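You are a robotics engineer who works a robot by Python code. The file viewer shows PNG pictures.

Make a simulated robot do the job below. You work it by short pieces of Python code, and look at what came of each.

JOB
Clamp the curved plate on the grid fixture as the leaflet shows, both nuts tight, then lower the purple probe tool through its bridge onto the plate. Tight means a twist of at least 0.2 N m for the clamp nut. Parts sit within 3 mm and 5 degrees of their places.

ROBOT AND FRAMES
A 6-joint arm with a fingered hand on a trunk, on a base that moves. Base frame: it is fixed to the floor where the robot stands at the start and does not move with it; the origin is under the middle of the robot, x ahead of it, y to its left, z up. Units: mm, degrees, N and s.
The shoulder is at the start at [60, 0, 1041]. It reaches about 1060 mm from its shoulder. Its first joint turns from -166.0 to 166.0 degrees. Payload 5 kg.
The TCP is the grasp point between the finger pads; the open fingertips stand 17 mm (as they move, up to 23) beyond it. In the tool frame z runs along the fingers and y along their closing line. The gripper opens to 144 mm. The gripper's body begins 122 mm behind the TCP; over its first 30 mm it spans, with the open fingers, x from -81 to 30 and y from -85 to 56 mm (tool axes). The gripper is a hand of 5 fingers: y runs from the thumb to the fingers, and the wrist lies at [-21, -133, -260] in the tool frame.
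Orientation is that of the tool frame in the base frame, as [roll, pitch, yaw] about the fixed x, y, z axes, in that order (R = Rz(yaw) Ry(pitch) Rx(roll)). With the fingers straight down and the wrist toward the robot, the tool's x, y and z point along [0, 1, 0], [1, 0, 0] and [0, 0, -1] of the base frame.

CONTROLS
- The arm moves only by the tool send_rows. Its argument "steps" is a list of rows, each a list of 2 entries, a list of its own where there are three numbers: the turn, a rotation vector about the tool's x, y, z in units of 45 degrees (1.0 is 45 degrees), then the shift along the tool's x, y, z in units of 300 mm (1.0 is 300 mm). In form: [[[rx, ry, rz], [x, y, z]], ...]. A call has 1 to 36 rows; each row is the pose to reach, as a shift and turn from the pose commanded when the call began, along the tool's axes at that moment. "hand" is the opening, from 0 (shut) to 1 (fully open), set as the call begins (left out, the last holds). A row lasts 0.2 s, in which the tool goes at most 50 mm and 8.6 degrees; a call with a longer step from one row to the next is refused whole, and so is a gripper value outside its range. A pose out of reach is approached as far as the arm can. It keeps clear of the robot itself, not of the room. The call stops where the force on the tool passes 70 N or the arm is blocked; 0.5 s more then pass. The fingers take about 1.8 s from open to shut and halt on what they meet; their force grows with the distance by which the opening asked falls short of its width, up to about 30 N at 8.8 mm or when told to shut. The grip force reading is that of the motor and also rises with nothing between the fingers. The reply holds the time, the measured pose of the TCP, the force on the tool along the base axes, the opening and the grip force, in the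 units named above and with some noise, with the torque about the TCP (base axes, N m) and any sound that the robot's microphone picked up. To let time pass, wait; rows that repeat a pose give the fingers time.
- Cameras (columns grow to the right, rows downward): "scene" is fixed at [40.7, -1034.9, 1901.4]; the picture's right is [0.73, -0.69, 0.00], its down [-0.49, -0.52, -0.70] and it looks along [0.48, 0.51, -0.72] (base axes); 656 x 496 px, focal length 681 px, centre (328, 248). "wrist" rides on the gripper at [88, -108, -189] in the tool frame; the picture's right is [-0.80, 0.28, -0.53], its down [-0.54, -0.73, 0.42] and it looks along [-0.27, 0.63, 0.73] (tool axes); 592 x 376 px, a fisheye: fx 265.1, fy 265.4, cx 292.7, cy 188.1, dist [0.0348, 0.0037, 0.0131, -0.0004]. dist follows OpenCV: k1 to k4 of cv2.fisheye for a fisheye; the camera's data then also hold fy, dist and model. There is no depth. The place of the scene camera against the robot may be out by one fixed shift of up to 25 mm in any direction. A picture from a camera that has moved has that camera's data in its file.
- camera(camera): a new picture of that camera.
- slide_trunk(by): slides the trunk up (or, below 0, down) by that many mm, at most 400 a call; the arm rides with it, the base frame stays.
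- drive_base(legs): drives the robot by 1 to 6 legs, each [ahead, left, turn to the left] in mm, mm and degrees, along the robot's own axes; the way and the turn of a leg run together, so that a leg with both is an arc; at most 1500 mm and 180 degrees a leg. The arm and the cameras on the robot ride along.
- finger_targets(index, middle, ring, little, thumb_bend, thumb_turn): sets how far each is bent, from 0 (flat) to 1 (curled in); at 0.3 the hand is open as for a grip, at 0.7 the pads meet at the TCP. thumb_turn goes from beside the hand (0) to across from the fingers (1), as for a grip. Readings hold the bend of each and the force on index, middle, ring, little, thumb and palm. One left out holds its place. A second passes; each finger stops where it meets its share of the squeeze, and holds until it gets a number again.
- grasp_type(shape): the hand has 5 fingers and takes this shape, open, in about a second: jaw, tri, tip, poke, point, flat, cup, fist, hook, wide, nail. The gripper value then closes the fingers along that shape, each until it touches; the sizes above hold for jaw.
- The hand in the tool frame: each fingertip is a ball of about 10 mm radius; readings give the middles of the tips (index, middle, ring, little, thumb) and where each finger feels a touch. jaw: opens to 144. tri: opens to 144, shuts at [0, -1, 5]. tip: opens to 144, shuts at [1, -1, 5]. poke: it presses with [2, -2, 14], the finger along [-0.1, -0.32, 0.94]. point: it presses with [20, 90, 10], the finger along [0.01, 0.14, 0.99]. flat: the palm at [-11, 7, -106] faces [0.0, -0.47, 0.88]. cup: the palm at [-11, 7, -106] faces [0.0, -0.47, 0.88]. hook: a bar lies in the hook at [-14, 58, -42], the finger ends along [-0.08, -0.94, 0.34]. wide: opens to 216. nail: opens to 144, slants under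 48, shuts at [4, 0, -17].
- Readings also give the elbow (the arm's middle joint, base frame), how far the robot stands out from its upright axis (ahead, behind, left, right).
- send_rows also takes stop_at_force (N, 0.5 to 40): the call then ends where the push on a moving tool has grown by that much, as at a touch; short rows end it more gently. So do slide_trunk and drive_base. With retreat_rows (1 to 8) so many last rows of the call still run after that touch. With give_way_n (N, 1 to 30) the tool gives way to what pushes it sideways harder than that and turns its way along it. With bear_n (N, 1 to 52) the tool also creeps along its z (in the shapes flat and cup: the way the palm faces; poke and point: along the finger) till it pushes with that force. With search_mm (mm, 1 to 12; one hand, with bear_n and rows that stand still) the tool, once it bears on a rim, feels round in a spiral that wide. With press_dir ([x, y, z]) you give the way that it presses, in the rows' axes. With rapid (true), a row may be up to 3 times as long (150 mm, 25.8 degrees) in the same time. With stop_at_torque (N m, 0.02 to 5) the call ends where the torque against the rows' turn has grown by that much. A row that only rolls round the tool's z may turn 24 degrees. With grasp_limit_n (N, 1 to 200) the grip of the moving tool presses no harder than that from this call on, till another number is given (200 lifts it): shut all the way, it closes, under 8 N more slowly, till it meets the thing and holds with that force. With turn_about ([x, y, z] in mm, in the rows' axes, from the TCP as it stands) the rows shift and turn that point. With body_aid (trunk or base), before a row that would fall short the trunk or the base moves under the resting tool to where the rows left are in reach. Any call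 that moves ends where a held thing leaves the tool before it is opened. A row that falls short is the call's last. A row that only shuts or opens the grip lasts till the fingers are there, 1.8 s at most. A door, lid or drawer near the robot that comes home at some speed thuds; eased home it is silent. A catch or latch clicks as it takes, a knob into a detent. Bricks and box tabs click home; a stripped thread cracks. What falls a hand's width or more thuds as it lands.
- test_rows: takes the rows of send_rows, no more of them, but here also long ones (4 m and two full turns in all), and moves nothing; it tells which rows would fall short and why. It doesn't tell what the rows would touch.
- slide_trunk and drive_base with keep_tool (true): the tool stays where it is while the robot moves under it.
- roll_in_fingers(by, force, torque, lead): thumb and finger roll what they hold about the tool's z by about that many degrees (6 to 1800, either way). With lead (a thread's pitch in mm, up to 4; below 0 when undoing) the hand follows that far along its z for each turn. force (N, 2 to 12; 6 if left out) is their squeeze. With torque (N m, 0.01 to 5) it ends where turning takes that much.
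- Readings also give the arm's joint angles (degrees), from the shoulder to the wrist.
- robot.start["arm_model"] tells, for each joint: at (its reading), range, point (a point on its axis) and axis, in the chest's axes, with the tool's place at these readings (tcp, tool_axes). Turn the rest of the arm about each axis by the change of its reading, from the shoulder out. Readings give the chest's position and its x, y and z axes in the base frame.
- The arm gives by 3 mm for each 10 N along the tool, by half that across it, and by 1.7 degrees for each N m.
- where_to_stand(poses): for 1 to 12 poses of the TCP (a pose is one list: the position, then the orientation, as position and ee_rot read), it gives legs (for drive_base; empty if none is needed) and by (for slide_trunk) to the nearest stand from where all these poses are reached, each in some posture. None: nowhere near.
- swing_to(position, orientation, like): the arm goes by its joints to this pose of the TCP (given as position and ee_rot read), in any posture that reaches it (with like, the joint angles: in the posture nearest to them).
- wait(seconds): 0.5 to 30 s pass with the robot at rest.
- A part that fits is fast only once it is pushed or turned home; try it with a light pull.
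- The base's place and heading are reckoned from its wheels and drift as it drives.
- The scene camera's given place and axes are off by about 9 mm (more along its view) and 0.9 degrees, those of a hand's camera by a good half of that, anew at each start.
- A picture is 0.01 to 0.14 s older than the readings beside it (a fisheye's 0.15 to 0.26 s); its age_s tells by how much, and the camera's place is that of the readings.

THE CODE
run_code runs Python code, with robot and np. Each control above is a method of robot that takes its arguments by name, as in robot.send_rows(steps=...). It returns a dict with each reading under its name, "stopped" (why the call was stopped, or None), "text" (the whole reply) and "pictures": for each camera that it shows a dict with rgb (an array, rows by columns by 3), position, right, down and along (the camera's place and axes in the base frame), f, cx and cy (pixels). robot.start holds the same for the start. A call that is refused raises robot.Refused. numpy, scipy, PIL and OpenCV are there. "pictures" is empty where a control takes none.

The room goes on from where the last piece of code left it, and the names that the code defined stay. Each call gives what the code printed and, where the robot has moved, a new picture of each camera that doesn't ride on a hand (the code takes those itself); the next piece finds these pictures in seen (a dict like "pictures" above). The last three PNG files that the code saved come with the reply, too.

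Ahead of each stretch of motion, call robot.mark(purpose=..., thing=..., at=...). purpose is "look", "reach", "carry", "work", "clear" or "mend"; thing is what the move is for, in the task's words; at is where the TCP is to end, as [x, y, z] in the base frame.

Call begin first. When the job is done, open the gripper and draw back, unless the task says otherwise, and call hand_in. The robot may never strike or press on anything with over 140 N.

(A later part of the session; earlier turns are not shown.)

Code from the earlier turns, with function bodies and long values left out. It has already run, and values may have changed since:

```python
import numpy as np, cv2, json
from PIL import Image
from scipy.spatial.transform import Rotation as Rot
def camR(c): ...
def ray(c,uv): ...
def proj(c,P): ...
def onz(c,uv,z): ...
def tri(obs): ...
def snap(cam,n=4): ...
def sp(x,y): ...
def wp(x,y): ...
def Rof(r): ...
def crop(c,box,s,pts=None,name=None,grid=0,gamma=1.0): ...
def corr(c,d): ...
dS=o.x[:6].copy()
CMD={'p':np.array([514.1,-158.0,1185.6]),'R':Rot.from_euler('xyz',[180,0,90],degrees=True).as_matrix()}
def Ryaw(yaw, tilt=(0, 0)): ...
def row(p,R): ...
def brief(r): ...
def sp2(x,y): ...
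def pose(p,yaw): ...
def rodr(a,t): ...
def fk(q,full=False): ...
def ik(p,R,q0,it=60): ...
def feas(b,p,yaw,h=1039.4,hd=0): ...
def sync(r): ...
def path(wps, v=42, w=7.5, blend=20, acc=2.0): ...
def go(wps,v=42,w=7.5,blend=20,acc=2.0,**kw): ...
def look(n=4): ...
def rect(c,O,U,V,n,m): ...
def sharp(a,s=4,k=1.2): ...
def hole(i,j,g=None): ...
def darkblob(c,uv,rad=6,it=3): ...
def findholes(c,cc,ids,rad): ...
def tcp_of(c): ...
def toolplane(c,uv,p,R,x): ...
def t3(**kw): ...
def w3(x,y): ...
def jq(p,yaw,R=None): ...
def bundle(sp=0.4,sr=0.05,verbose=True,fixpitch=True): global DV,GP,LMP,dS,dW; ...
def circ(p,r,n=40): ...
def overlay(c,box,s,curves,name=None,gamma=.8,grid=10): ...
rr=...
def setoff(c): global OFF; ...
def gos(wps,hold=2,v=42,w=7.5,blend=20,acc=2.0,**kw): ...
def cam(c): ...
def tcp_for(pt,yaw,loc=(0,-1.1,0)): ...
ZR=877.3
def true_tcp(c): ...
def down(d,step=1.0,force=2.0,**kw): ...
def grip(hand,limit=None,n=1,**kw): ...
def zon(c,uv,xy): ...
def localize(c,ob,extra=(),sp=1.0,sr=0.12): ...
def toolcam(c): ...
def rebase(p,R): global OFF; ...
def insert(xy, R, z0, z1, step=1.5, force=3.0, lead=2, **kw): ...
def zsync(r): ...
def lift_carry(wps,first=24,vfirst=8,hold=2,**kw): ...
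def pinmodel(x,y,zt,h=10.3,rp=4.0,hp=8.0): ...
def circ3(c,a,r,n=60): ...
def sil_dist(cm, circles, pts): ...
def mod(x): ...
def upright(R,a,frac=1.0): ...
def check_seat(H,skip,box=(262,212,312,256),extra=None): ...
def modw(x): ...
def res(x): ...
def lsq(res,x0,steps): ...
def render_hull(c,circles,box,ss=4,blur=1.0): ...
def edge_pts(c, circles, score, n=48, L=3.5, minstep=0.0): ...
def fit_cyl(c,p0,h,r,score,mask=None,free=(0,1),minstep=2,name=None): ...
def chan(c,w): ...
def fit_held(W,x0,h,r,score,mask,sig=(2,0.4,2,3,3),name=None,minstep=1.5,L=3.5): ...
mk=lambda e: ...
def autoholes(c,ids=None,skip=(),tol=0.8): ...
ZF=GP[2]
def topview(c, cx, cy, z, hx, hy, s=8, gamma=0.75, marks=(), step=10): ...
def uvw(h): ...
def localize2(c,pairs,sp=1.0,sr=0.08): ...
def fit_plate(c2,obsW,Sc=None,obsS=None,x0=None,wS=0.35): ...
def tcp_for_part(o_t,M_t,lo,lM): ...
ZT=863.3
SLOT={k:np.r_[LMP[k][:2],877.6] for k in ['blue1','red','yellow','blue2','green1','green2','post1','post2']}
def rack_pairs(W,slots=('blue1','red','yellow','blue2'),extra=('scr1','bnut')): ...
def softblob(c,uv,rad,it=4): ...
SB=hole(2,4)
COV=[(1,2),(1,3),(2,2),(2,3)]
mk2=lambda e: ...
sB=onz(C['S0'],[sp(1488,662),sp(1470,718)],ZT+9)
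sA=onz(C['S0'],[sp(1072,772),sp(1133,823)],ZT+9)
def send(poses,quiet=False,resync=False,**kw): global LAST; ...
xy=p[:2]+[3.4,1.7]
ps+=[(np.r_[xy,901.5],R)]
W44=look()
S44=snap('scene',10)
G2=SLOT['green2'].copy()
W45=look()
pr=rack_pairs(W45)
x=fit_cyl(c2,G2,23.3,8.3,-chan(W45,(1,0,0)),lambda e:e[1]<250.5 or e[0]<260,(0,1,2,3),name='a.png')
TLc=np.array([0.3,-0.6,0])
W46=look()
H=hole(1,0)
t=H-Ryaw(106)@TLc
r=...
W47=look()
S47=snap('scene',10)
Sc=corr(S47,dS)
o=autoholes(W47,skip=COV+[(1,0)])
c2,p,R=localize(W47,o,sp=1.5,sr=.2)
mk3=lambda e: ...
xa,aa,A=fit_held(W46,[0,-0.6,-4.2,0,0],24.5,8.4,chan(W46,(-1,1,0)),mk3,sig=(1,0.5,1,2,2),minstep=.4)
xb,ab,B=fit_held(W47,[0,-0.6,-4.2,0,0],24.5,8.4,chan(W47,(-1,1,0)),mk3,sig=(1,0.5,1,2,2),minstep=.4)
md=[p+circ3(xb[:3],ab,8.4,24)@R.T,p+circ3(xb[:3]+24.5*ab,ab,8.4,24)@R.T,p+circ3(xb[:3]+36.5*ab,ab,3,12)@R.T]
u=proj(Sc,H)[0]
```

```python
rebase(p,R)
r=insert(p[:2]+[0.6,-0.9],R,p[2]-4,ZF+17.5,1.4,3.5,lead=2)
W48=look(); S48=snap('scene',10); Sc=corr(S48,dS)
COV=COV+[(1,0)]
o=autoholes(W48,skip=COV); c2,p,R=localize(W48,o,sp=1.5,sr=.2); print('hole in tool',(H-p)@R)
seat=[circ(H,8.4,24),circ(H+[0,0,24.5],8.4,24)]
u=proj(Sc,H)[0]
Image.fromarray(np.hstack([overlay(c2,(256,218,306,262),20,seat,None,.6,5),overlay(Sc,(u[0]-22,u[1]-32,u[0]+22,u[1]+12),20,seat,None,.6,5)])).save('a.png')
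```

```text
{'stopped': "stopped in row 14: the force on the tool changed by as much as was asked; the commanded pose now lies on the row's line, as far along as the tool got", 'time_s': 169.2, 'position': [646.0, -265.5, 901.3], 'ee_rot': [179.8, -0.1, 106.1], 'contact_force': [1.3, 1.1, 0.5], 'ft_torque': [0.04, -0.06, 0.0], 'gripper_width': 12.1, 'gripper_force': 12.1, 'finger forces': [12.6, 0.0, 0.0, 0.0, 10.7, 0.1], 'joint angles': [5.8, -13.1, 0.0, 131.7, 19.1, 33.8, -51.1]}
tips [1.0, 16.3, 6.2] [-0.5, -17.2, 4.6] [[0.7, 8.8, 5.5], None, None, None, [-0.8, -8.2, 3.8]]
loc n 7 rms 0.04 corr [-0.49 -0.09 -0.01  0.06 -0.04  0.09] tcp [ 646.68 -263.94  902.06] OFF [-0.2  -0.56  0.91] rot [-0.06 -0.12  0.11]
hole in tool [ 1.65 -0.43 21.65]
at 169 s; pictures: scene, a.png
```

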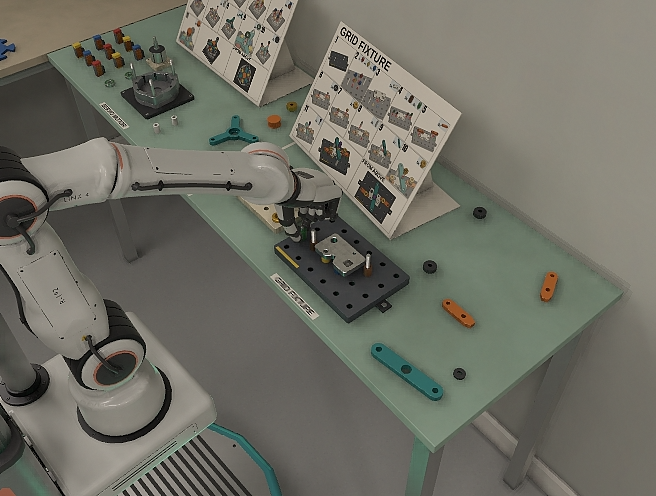

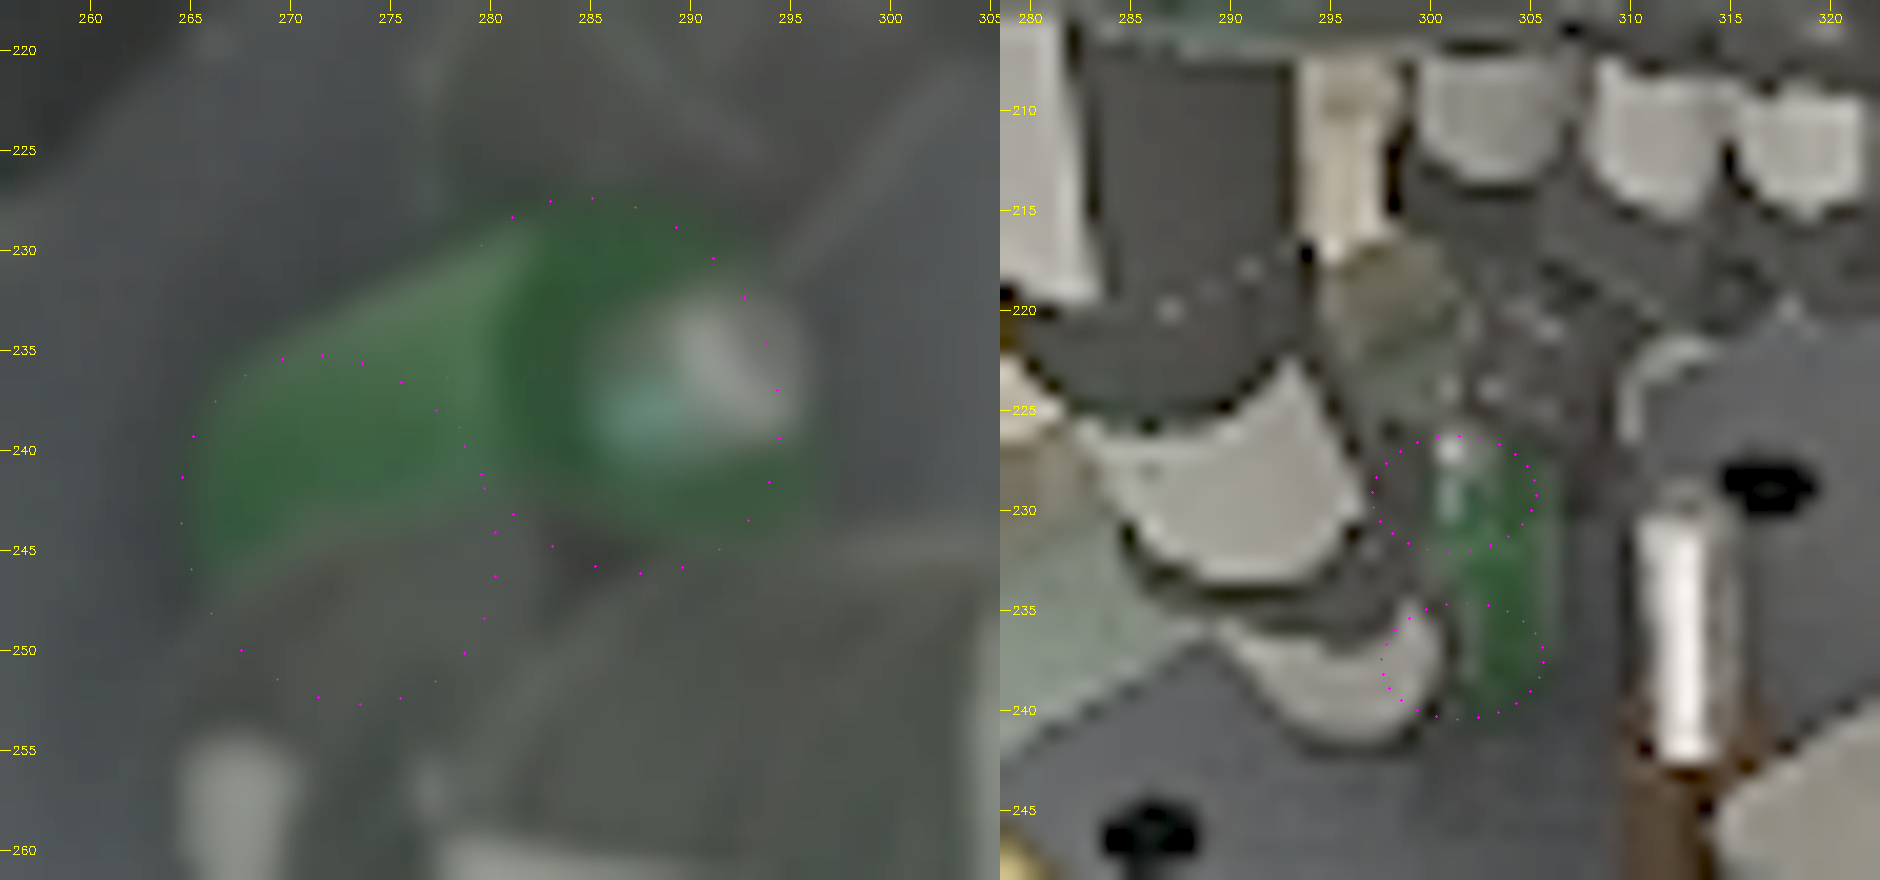

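```python
import inspect
rebase(p,R)
robot.mark(purpose='clear',thing='green heel post',at=[646.7,-263.9,985])
grip(0.19)
g1=tcp_for([707.5,-16.8,930],106,(0.3,-0.6,0))
robot.mark(purpose='reach',thing='second green heel post',at=[g1[0],g1[1],897.8])
p0=CMD['p'].copy()
gos([(p0+[0,0,85],Ryaw(106)),([g1[0]-8,g1[1]-10,987],Ryaw(106)),(g1,Ryaw(106))],blend=25)
W=look()
prs=rack_pairs(W,slots=('blue1','red','yellow','blue2','green2'))
print(len(prs))
c2,p,R=localize2(W,prs)
overlay(c2,(200,130,400,330),5,[circ(SLOT['green1']+[0,0,23],8.5),circ(SLOT['green1'],8.5)]+[a for a,b in prs],'a.png',.7)
Image.fromarray(W['rgb']).save('b.png')
```

```text
{'stopped': None, 'time_s': 170.7, 'position': [645.8, -266.0, 901.5], 'ee_rot': [179.8, -0.1, 106.1], 'contact_force': [-0.2, -0.5, -0.2], 'ft_torque': [0.01, -0.02, -0.01], 'gripper_width': 26.5, 'gripper_force': 0.0, 'finger forces': [0.0, 0.1, 0.1, 0.0, 0.0, 0.0], 'joint angles': [5.8, -13.1, 0.0, 131.6, 18.9, 33.9, -51.0]}
tips [0.5, 25.3, 6.1] [0.0, -25.3, 4.2]
{'stopped': None, 'time_s': 173.6, 'position': [710.5, -17.0, 929.0], 'ee_rot': [179.9, 0.3, 105.6], 'contact_force': [-0.1, 0.1, -0.3], 'ft_torque': [0.0, -0.05, -0.01], 'gripper_width': 26.6, 'gripper_force': 0.0, 'finger forces': [0.0, 0.0, 0.0, 0.0, 0.1, 0.0], 'joint angles': [-28.3, 3.9, 0.0, 110.1, -24.6, 35.5, 14.4]}
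5
loc2 rms 0.35 [ 0.33 -2.57  0.82  0.09  0.01 -0.03] tcp [712.01 -16.94 929.1 ] OFF [ 3.85 -0.02 -0.9 ]
at 174 s; pictures: scene, a.png, b.png
```

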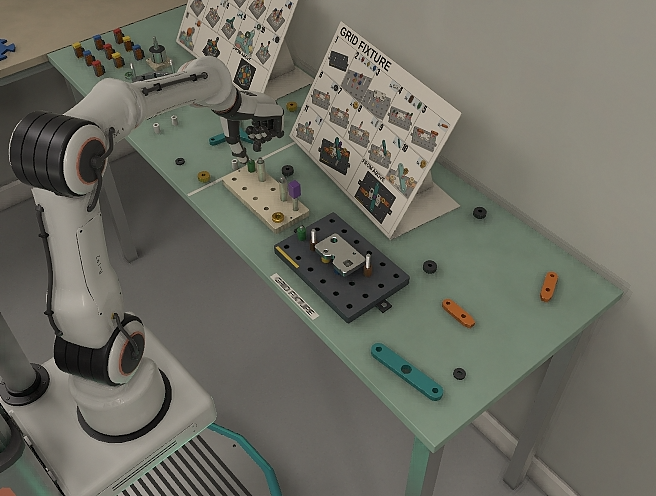

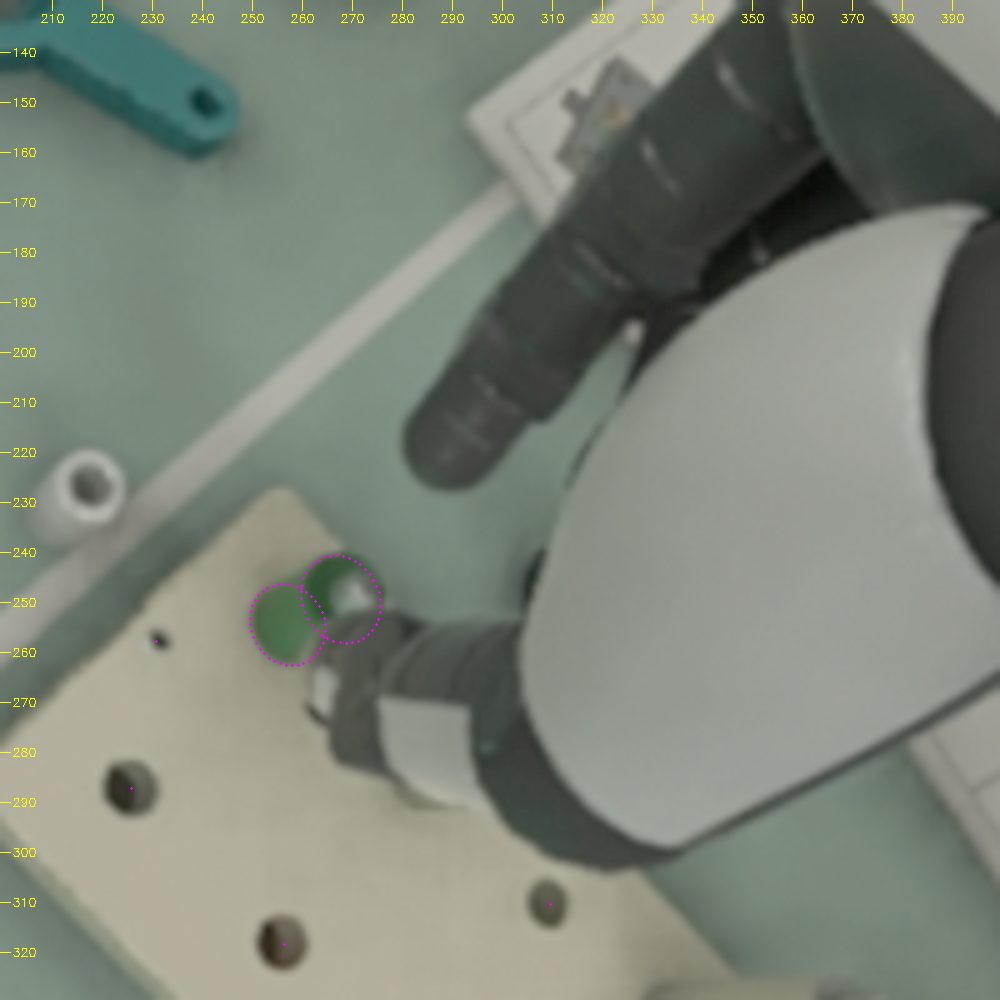

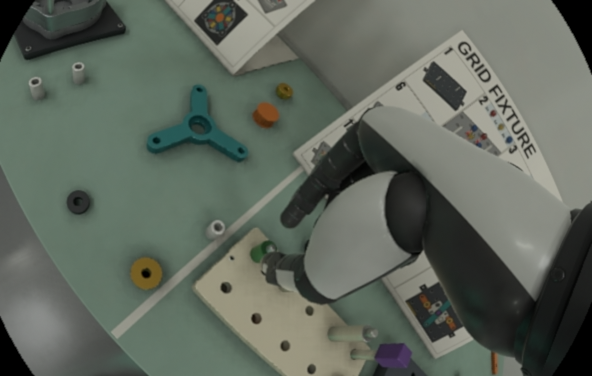

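```python
Wg1=W
rebase(p,R)
g1=tcp_for([707.45,-16.8,897.8],106,(0.3,-0.6,0))
gos([(g1+[0,0,22],Ryaw(106)),(g1,Ryaw(106))],v=14,blend=8,hold=2,stop_at_force=6)
W=look()
prs=rack_pairs(W,slots=('blue1','red','yellow','blue2','green2'))
c2,p,R=localize2(W,prs)
overlay(c2,(230,180,330,280),10,[circ(SLOT['green1']+[0,0,23],8.5),circ(SLOT['green1'],8.5)]+[a for a,b in prs],'a.png',.6)
print(R.T@(SLOT['green1']-p))
```

```text
{'stopped': None, 'time_s': 175.7, 'position': [703.8, -19.0, 897.3], 'ee_rot': [-179.6, -0.1, 106.1], 'contact_force': [0.4, 1.2, 1.2], 'ft_torque': [0.0, -0.03, -0.02], 'gripper_width': 26.6, 'gripper_force': 0.0, 'finger forces': [0.0, 0.1, 0.1, 0.1, 0.1, 0.0], 'joint angles': [-28.1, 5.0, 0.0, 113.4, -23.7, 30.6, 16.4]}
loc2 rms 0.70 [ 1.13 -0.81 -0.28  0.01  0.05 -0.04] tcp [705.98 -17.88 898.53] OFF [-2.12 -0.96  0.73]
[ 0.6   1.73 20.92]
at 176 s; pictures: scene, a.png
```

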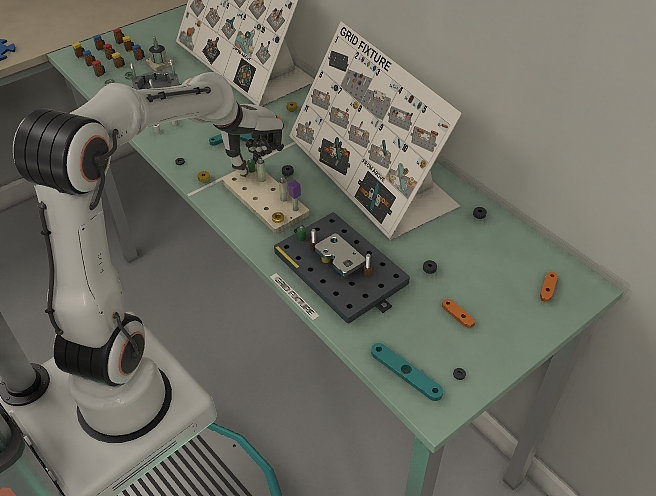

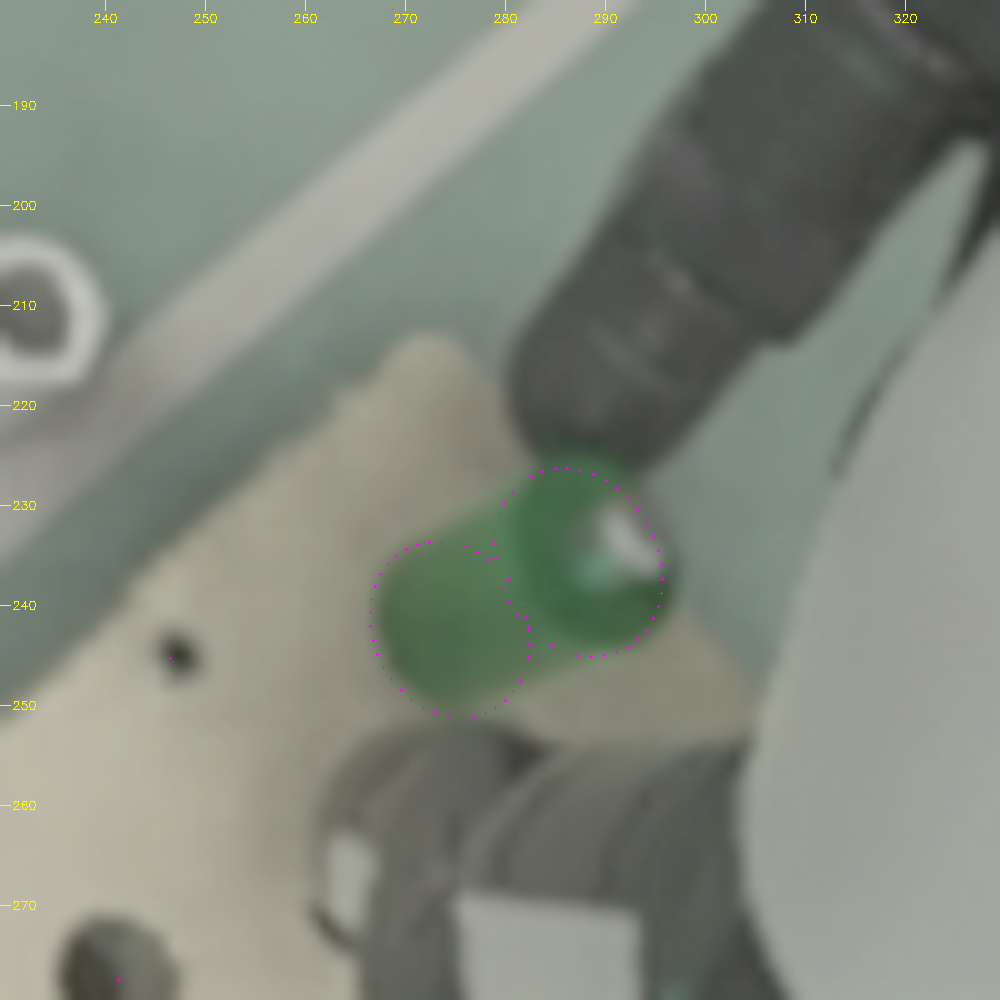

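```python
rebase(p,R)
d=R@np.array([0.3,2.2,0.5])
r=send([(CMD['p']+d,CMD['R'])]*2,hand=0,grasp_limit_n=12)
print(r['fingertips'][0],r['fingertips'][4],r['touch'])
for y in (86,95,106): print(y,jq(hole(2,5)+[0,0,40],y))
```

```text
{'stopped': None, 'time_s': 176.5, 'position': [707.5, -18.2, 896.8], 'ee_rot': [-179.6, -0.2, 106.1], 'contact_force': [0.8, 0.9, 0.5], 'ft_torque': [-0.01, -0.01, -0.02], 'gripper_width': 10.1, 'gripper_force': 10.5, 'finger forces': [2.8, 0.1, 0.0, 0.1, 2.0, 0.0], 'joint angles': [-28.1, 5.4, 0.0, 113.0, -23.7, 30.5, 16.4]}
[0.4, 16.3, 7.7] [0.3, -20.7, 5.0] [[0.0, 7.6, 7.6], None, None, None, [-1.0, -9.7, 4.2]]
86 (array([ 28.18,  -4.27, 120.34,  17.66,  37.63, -52.96]), np.float64(0.0))
95 (array([ 30.51,  -2.17, 118.13,  23.32,  43.95, -69.8 ]), np.float64(0.0))
106 (array([ 32.71,   0.98, 114.7 ,  25.58,  52.77, -86.35]), np.float64(0.0))
at 176 s; pictures: scene
```

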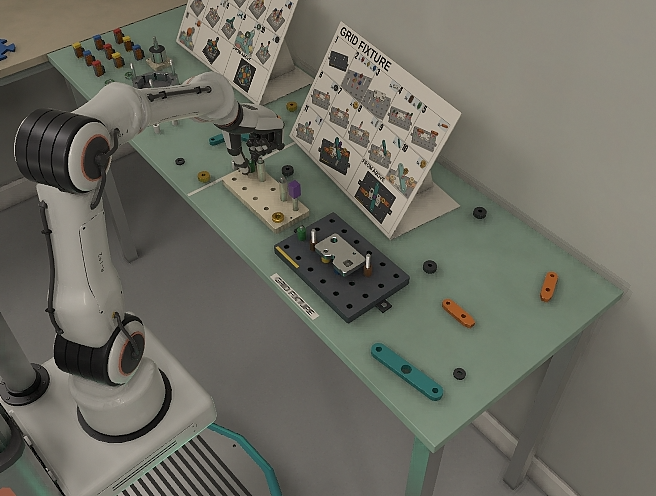

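```python
W=look(2)
rr=robot.camera(camera='wrist'); print(rr['finger forces'],rr['fingertips'][0],rr['fingertips'][4],rr['touch'],rr['contact_force'])
if rr['finger forces'][0]>8:
    h=hole(2,5); tg=tcp_for([h[0],h[1],ZF+40],86,(0.3,-0.6,0))
    robot.mark(purpose='carry',thing='second green heel post',at=[tg[0],tg[1],ZF+21])
    p0=CMD['p'].copy()
    lift_carry([([p0[0]-6,p0[1],1000],Ryaw(106)),([tg[0],tg[1]+10,1000],Ryaw(86)),(tg,Ryaw(86))])
    W=look()
    o=autoholes(W,skip=COV); c2,p,R=localize(W,o,sp=1.5,sr=.2)
    x,a,im=fit_held(W,[0.3,-0.6,-2.2,0,0],23,8.5,chan(W,(-1,2,-1)),mk3,name='a.png')
    Image.fromarray(W['rgb']).save('b.png')
```

```text
Traceback (most recent call last):
  File "code89", line 2, in <module>
    rr=robot.camera(camera='wrist'); print(rr['finger forces'],rr['fingertips'][0],rr['fingertips'][4],rr['touch'],rr['contact_force'])
                                           ~~^^^^^^^^^^^^^^^^^
KeyError: 'finger forces'
at 176 s; pictures: none, as the robot has not moved
```

```python
rr=robot.wait(seconds=0.5); print(rr['finger forces'],rr['fingertips'][0],rr['fingertips'][4],rr['touch'],rr['contact_force'])
if rr['finger forces'][0]>8:
    h=hole(2,5); tg=tcp_for([h[0],h[1],ZF+40],86,(0.3,-0.6,0))
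    robot.mark(purpose='carry',thing='second green heel post',at=[tg[0],tg[1],ZF+21])
    p0=CMD['p'].copy()
    lift_carry([([p0[0]-6,p0[1],1000],Ryaw(106)),([tg[0],tg[1]+5,1000],Ryaw(86)),(tg,Ryaw(86))])
    W=look()
    o=autoholes(W,skip=COV); c2,p,R=localize(W,o,sp=1.5,sr=.2)
    x,a,im=fit_held(W,[0.3,-0.6,-2.2,0,0],23,8.5,chan(W,(-1,2,-1)),mk3,name='a.png')
    Image.fromarray(W['rgb']).save('b.png')
```

```text
[11.5, 0.1, 0.0, 0.1, 10.6, 0.1] [1.6, 16.0, 6.2] [-0.3, -19.5, 4.0] [[0.0, 7.8, 5.3], None, None, None, [-1.2, -9.8, 4.0]] [1.9, 0.5, 0.8]
{'stopped': None, 'time_s': 182.2, 'position': [667.4, -464.8, 917.9], 'ee_rot': [-179.9, -0.1, 85.9], 'contact_force': [-1.0, 0.3, -0.6], 'ft_torque': [0.0, 0.01, 0.0], 'gripper_width': 10.0, 'gripper_force': 11.8, 'finger forces': [11.2, 0.0, 0.0, 0.0, 11.0, 0.0], 'joint angles': [28.3, -5.1, 0.0, 121.4, 17.9, 37.3, -53.0]}
tips [1.4, 14.0, 6.0] [1.9, -19.5, 3.8] [[0.1, 8.1, 6.0], None, None, None, [0.7, -9.9, 4.6]]
loc n 15 rms 0.09 corr [ 1.21  1.39  0.04 -0.19 -0.15 -0.21] tcp [ 667.29 -464.89  918.66] OFF [-5.22  0.17 -1.96] rot [ 0.18 -0.04  0.06]
held [-0.2  -0.56 -4.36  3.24  2.37] n 16 rms 0.41
at 182 s; pictures: scene, a.png, b.png
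```

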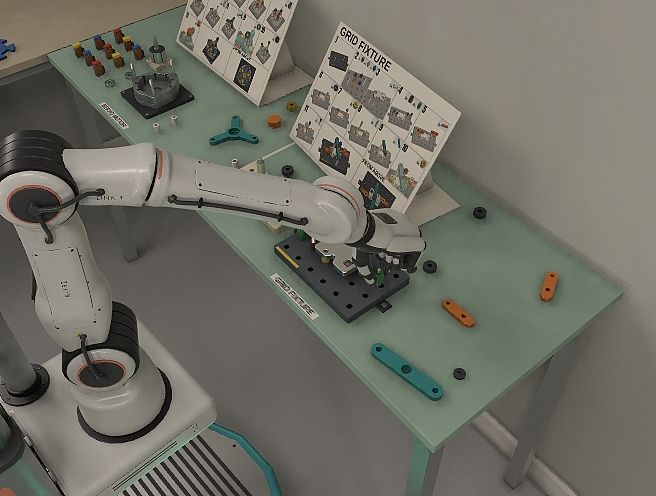

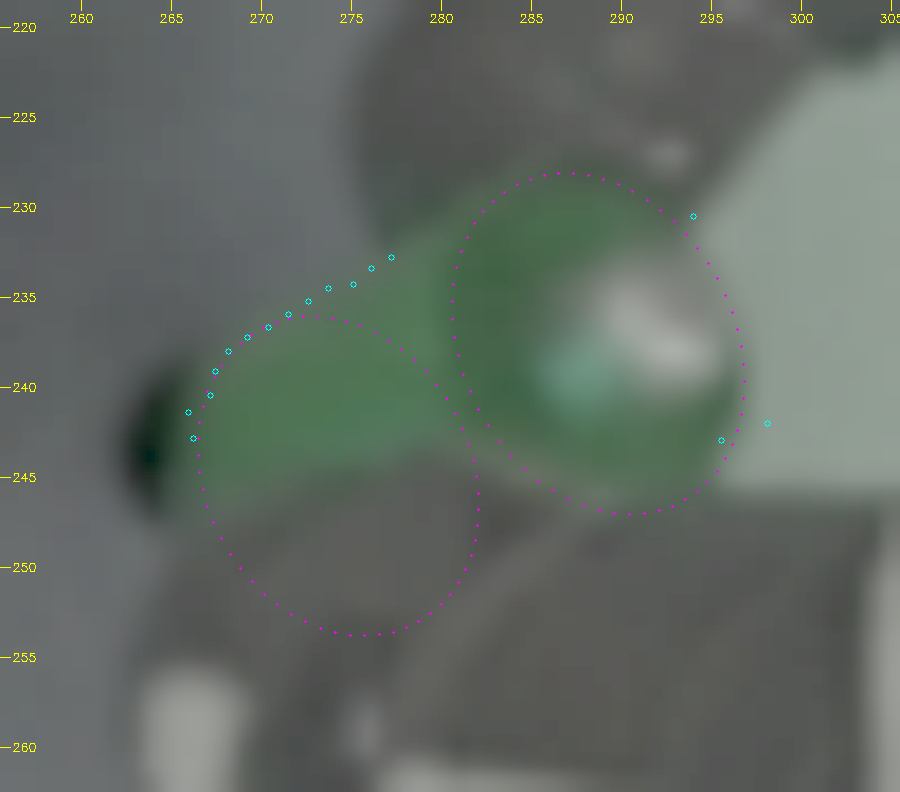

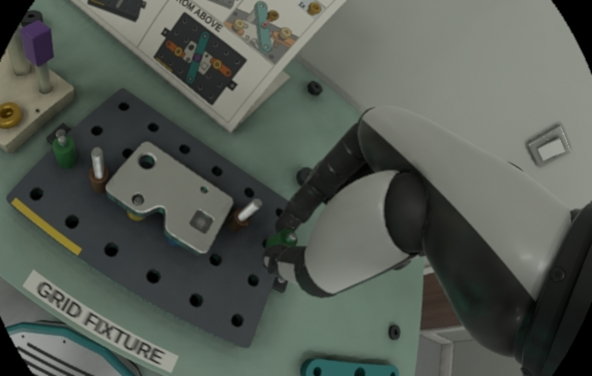

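```python
rgb=W['rgb'].astype(float); sc=100*(rgb[...,1]-rgb[...,0])/(rgb.sum(2)/3+10)
x,a,im=fit_held(W,[0.3,-0.6,-2.3,0,0],23,8.5,sc,mk3,sig=(2,0.6,0.7,3,3),name='a.png',minstep=2)
Sx=corr(snap('scene',6),dS)
def cyl_w(x):
    a=Rot.from_rotvec(np.radians([x[3],x[4],0])).apply([0,0,1]); t=p+R@x[:3]; aw=R@a
    return [circ3(t,aw,8.5),circ3(t+23*aw,aw,8.5),circ3(t+35*aw,aw,4)]
u=proj(Sx,p)[0]
overlay(Sx,(u[0]-20,u[1]-15,u[0]+20,u[1]+25),22,cyl_w(x)+[circ(hole(2,5),4.5),circ(hole(1,5),4.5),circ(hole(3,5),4.5)],'b.png',.6,5)
print(x,a)
```

```text
held [-1.16 -0.57 -2.8   4.77  5.23] n 18 rms 0.67
[-1.16 -0.57 -2.8   4.77  5.23] [ 0.09 -0.08  0.99]
at 182 s; pictures: a.png, b.png
```

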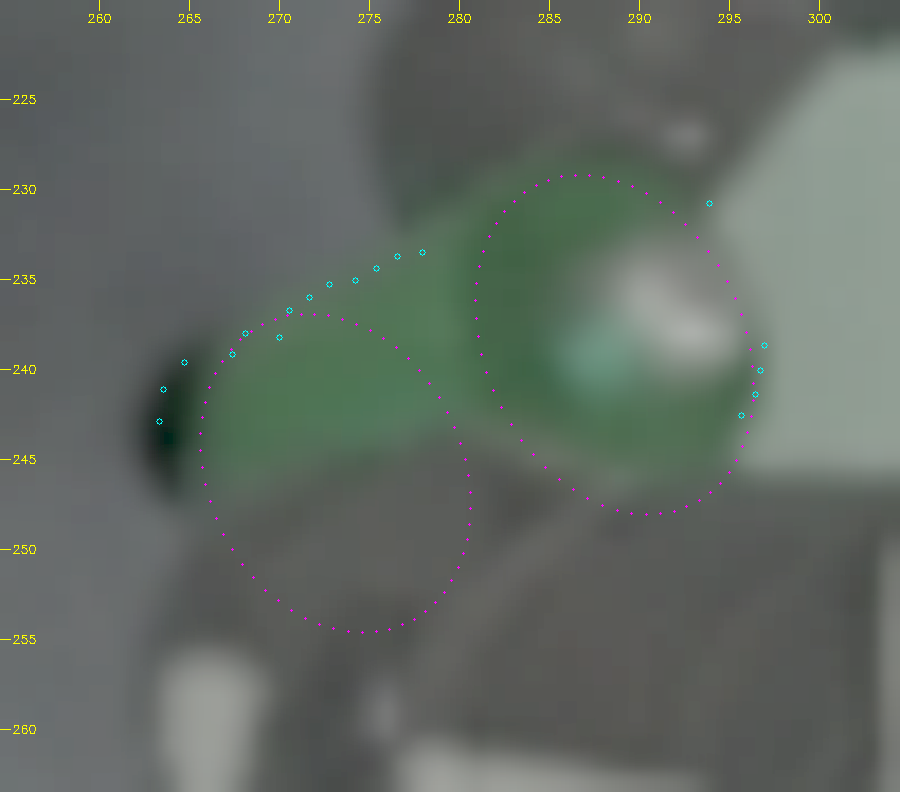

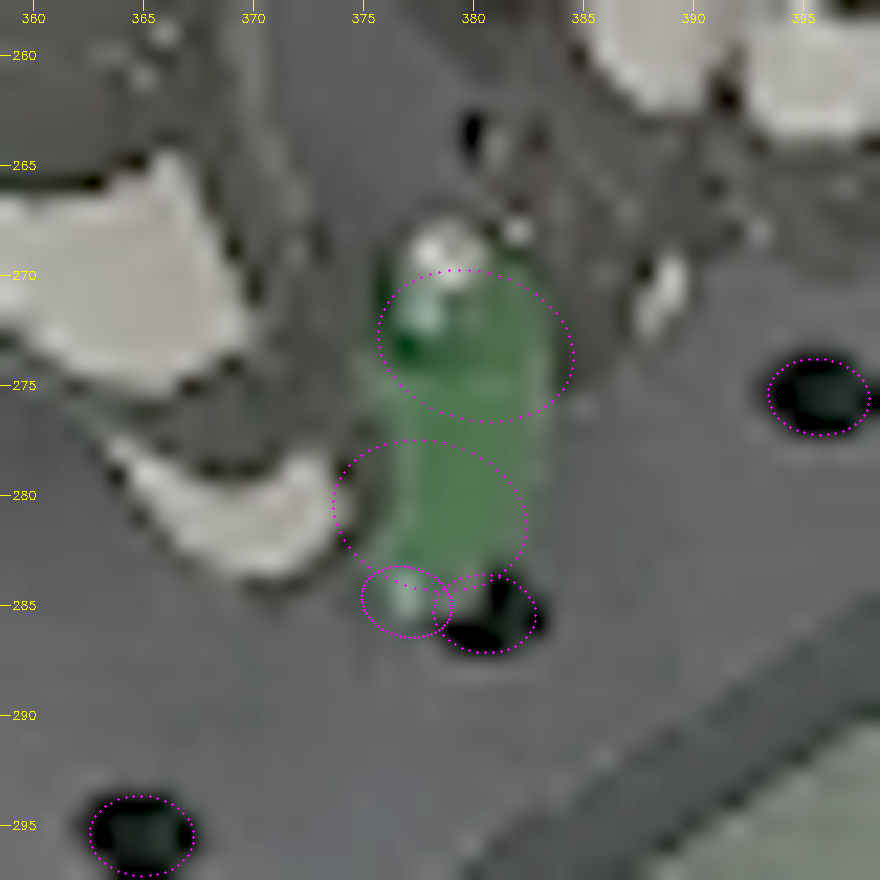

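```python
def show_held(x,h,r,hs,rs,W=None,Sx=None,p=None,R=None,name='a.png',top=None):
    a=Rot.from_rotvec(np.radians([x[3],x[4],0])).apply([0,0,1]); t=np.array(x[:3],float)
    cs=[circ3(t,a,r),circ3(t+h*a,a,r),circ3(t+(h+hs)*a,a,rs)]
    if top: cs.append(circ3(t-top[0]*a,a,top[1]))
    tc=toolcam(W); u=proj(tc,t+h/2*a)[0]
    A=overlay(tc,(u[0]-25,u[1]-22,u[0]+25,u[1]+22),15,cs,None,.5,5)
    u=proj(Sx,p+R@(t+h/2*a))[0]
    B=overlay(Sx,(u[0]-15,u[1]-15,u[0]+15,u[1]+15),22,[c@R.T+p for c in cs],None,.6,5)
    Image.fromarray(np.hstack([A,B])).save(name)
    tip=t+(h+hs)*a; print('tip tool',tip,'world',p+R@tip); return tip
show_held([0.4,-0.3,-3.5,2.5,0.5],23,8.5,12,4,W,Sx,p,R,'a.png',top=(7,3))
show_held([0.4,-0.9,-3.5,0,0],23,8.5,12,4,W,Sx,p,R,'b.png',top=(7,3))
```

```text
tip tool [ 0.71 -1.83 31.47] world [ 665.41 -464.07  887.2 ]
tip tool [ 0.4 -0.9 31.5] world [ 666.32 -464.44  887.16]
at 182 s; pictures: a.png, b.png
```

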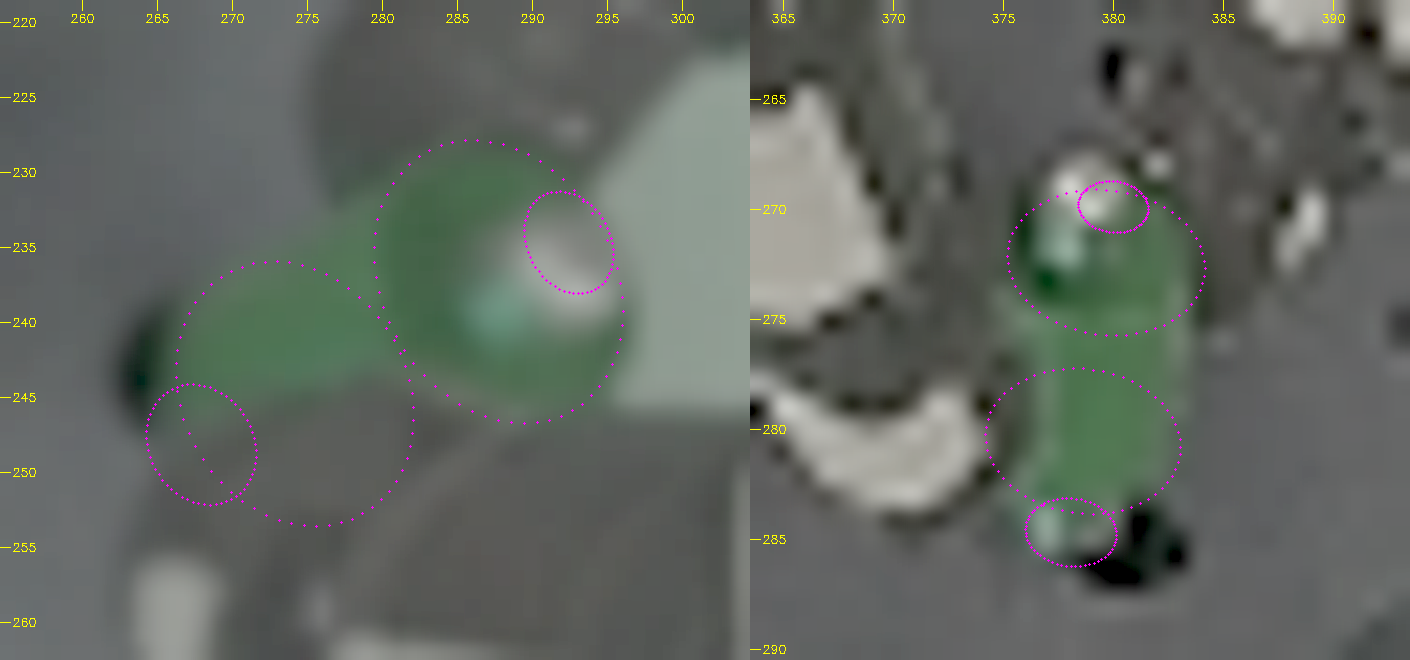

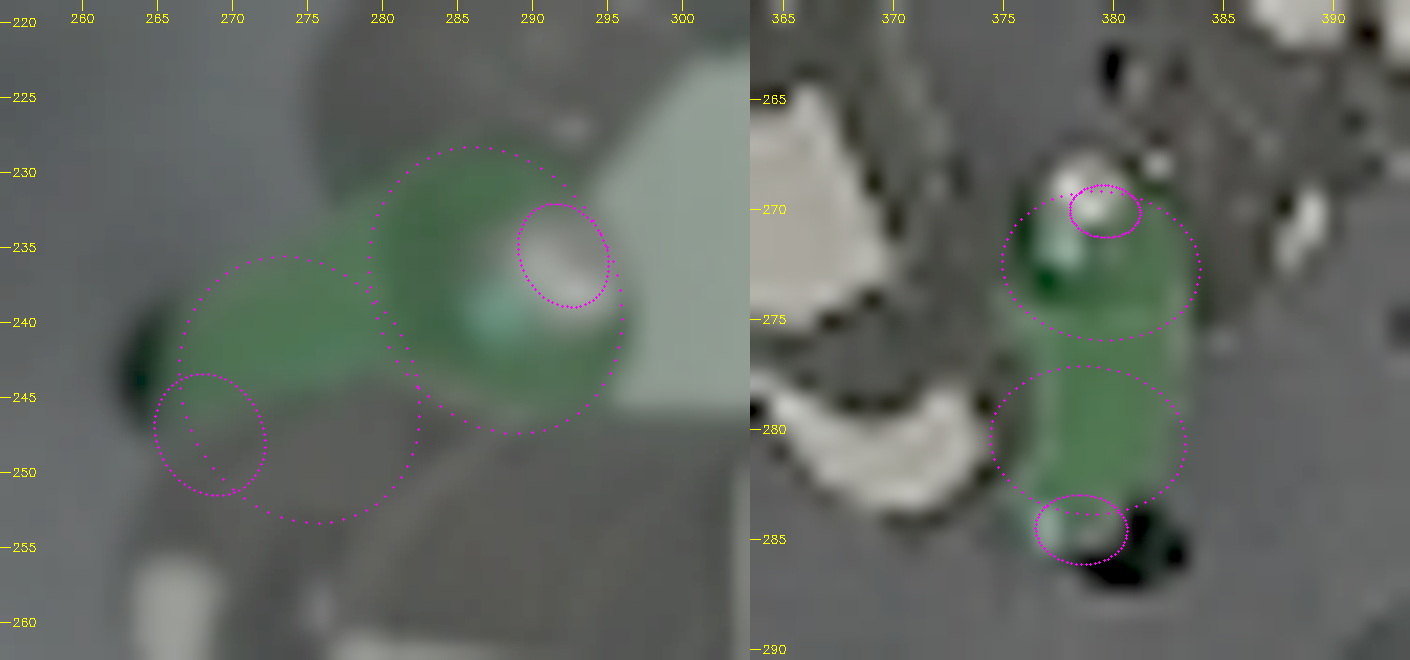

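```python
rebase(p,R)
tipl=np.array([0.6,-1.6,32.0]); Rn=Ryaw(86,(-1.0,0))
h=hole(2,5); tg=np.array([h[0],h[1],ZF+3])-Rn@tipl
gos([(tg,Rn)],v=6,hold=2,stop_at_force=4)
W=look(); o=autoholes(W,skip=COV+[(2,5)]); c2,p,R=localize(W,o,sp=1.5,sr=.2)
Sx=corr(snap('scene',6),dS)
tip=show_held([0.4,-0.4,-4.5,2,0.4],24.5,8.5,12,4,W,Sx,p,R,'a.png',top=(7,3)); print(h)
```

```text
{'stopped': None, 'time_s': 183.4, 'position': [674.4, -466.6, 916.8], 'ee_rot': [179.0, -0.3, 85.8], 'contact_force': [-0.3, 0.1, -0.3], 'ft_torque': [0.01, -0.01, -0.01], 'gripper_width': 10.0, 'gripper_force': 11.8, 'finger forces': [11.0, 0.0, 0.1, 0.1, 11.1, 0.0], 'joint angles': [28.4, -4.4, 0.0, 121.5, 20.7, 35.8, -54.8]}
loc n 15 rms 0.11 corr [ 0.01 -1.84 -0.98 -0.1  -0.03 -0.15] tcp [ 674.31 -464.89  917.07] OFF [1.38 0.49 1.43] rot [-0.01  0.03  0.08]
tip tool [ 0.65 -1.67 31.98] world [ 673.25 -464.14  885.07]
[ 671.93 -464.72  880.4 ]
at 183 s; pictures: scene, a.png
```

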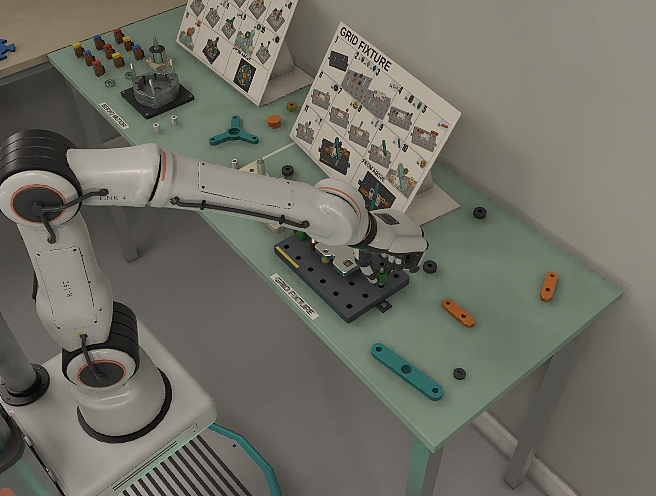

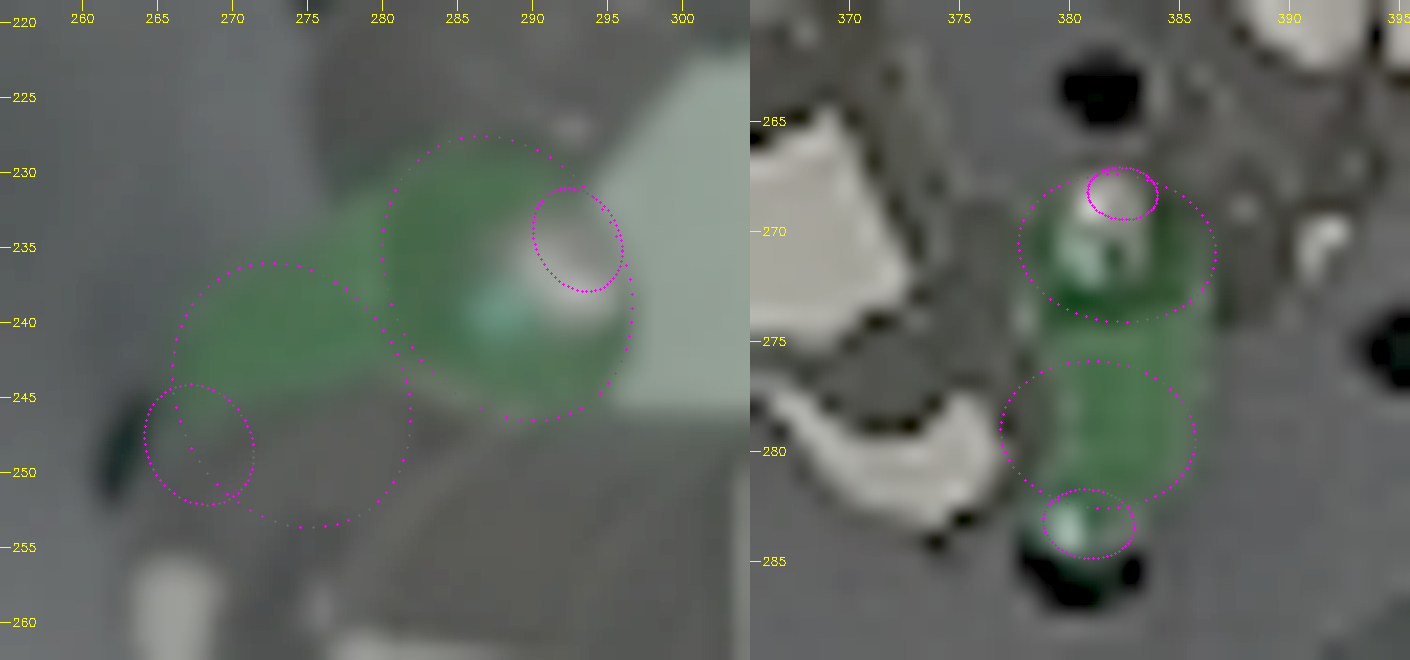

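```python
rebase(p,R)
xy=p[:2]+0.7*(h[:2]-(p+R@tip)[:2])
r=insert(xy,R,p[2]-2.5,ZF+18.5,step=1.5,force=3.0,lead=1)
W=look(); o=autoholes(W,skip=COV+[(2,5)]); c2,p,R=localize(W,o,sp=1.5,sr=.2)
Sx=corr(snap('scene',6),dS)
tip=show_held([0.4,-0.4,-4.5,2,0.4],24.5,8.5,12,4,W,Sx,p,R,'a.png',top=(7,3)); print(h)
```

```text
{'stopped': "stopped in row 12: the force on the tool changed by as much as was asked; the commanded pose now lies on the row's line, as far along as the tool got", 'time_s': 186.3, 'position': [674.8, -466.5, 900.7], 'ee_rot': [179.0, -0.3, 85.8], 'contact_force': [-0.8, 0.0, -0.6], 'ft_torque': [0.02, 0.05, 0.02], 'gripper_width': 10.1, 'gripper_force': 12.2, 'finger forces': [10.6, 0.1, 0.0, 0.0, 11.5, 0.1], 'joint angles': [28.4, -3.3, 0.0, 122.8, 23.3, 33.5, -56.6]}
tips [2.2, 15.6, 5.6] [0.2, -17.9, 3.0] [[-0.2, 8.7, 6.1], None, None, None, [-0.4, -9.9, 3.7]]
loc n 14 rms 0.11 corr [-0.4  -0.61 -0.22 -0.13 -0.1  -0.12] tcp [ 674.31 -465.1   900.17] OFF [ 0.92  0.19 -0.53] rot [ 0.13  0.11 -0.02]
tip tool [ 0.65 -1.67 31.98] world [ 673.18 -464.29  868.17]
[ 671.93 -464.72  880.4 ]
at 186 s; pictures: scene, a.png
```

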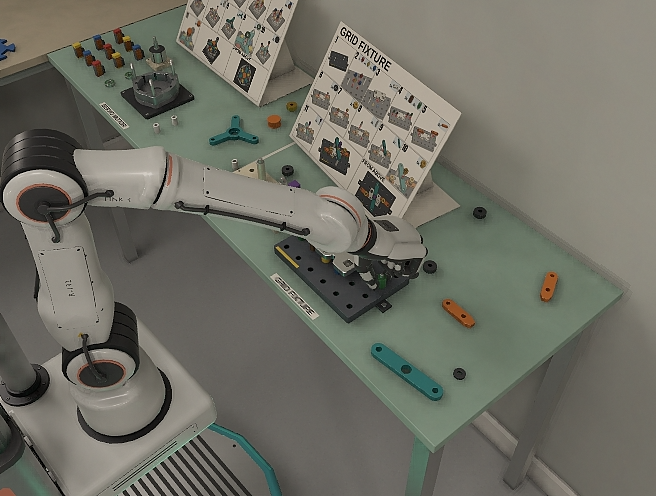

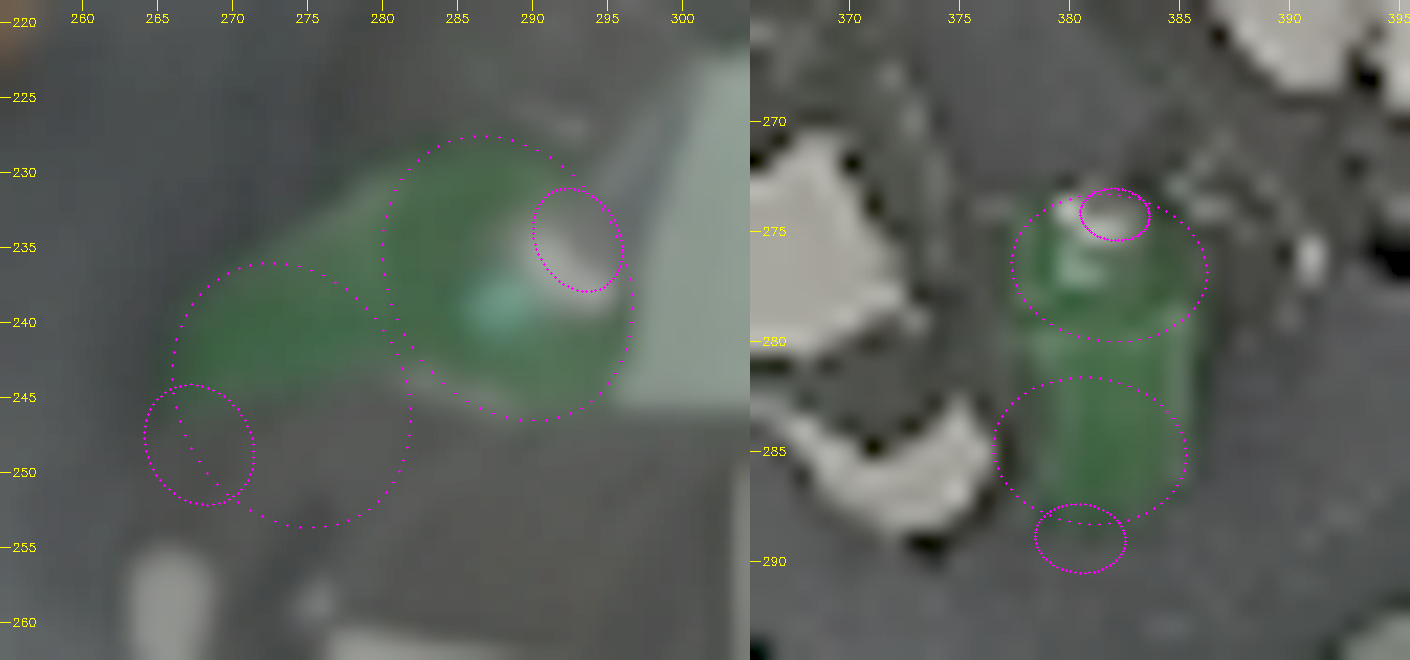

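```python
COV.append((2,5)); rebase(p,R)
print(sA,sB)
A=topview(Sx,738,-610,ZT+10,50,60,s=6); B=topview(Sx,915,-685,ZT+10,50,60,s=6)
Image.fromarray(np.hstack([A,B])).save('a.png')
for nm,pp,ys in [('sA',[737,-612,890],(86,)),('sB',[910,-686,880],(22,-158,202)),('SB',[674,-425,950],(86,-94,-60)),('SB',[674,-425,905],(86,-94)),('SA',[643,-302,950],(86,-94))]:
    for y in ys: print(nm,y,jq(pp,y))
print(robot.start['arm_model'])
```

```text
[[ 739.66 -577.58  872.3 ]
 [ 737.03 -617.11  872.3 ]] [[ 942.71 -672.79  872.3 ]
 [ 906.   -687.72  872.3 ]]
sA 86 (array([ 38.86,  18.3 ,  97.52,  22.95,  43.7 , -68.81]), np.float64(0.0))
sB 22 (array([ 23.31,  51.3 ,  47.02, -48.6 ,  67.36,  37.26]), np.float64(0.0))
sB -158 (array([  34.4 ,   75.68,    6.06,  -20.67,  145.04, -172.  ]), np.float64(193.6))
sB 202 (array([  34.4 ,   75.68,    6.06,  -20.67,  145.04, -172.  ]), np.float64(193.6))
SB 86 (array([ 22.79,  -8.31, 120.05,   9.72,  39.97, -42.24]), np.float64(0.0))
SB -94 (array([ 11.31,  32.72,  67.8 , -72.99, 157.25, 103.9 ]), np.float64(0.0))
SB -60 (array([  4.95,  25.47,  78.7 , -71.66, 135.32,  94.02]), np.float64(0.0))
SB 86 (array([ 22.79,  -5.72, 124.13,  15.81,  32.72, -45.12]), np.float64(0.0))
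SB -94 (array([ 11.31,  33.89,  72.31, -61.13, 143.27, 116.08]), np.float64(0.0))
SA 86 (array([  4.51, -18.39, 129.02,  -9.1 ,  37.59, -10.53]), np.float64(0.0))
SA -94 (array([  0.14,  24.87,  79.58, -57.29, 147.54, 124.25]), np.float64(0.0))
{'at': [29.15, -12.93, 0.0, 101.08, 0.28, 70.57, -53.67], 'range': [[-164.0, 164.0], [-84.0, 118.0], [0.0, 0.0], [2.0, 147.0], [-164.0, 164.0], [-164.0, 164.0], [-172.0, 172.0]], 'point': [[59.7, 0.0, -171.4], [59.6, -0.1, 0.3], [38.8, 11.5, 103.7], [23.6, 19.9, 353.8], [137.1, -43.4, 397.2], [380.6, -179.2, 406.3], [422.8, -179.2, 350.4]], 'axis': [[0.0004, 0.0001, -1.0], [0.487, 0.8734, 0.0002], [0.0, 0.0, 0.0], [0.487, 0.8734, 0.0002], [0.8729, -0.4868, 0.0326], [0.8582, 0.5129, 0.0207], [0.6021, 0.0, -0.7984]], 'slides': [False, False, False, False, False, False, False], 'tcp': [514.1, -157.9, 146.1], 'tool_axes': [[0.0001, 1.0, 0.0], [1.0, -0.0001, 0.0004], [0.0004, 0.0, -1.0]]}
at 186 s; pictures: a.png
```

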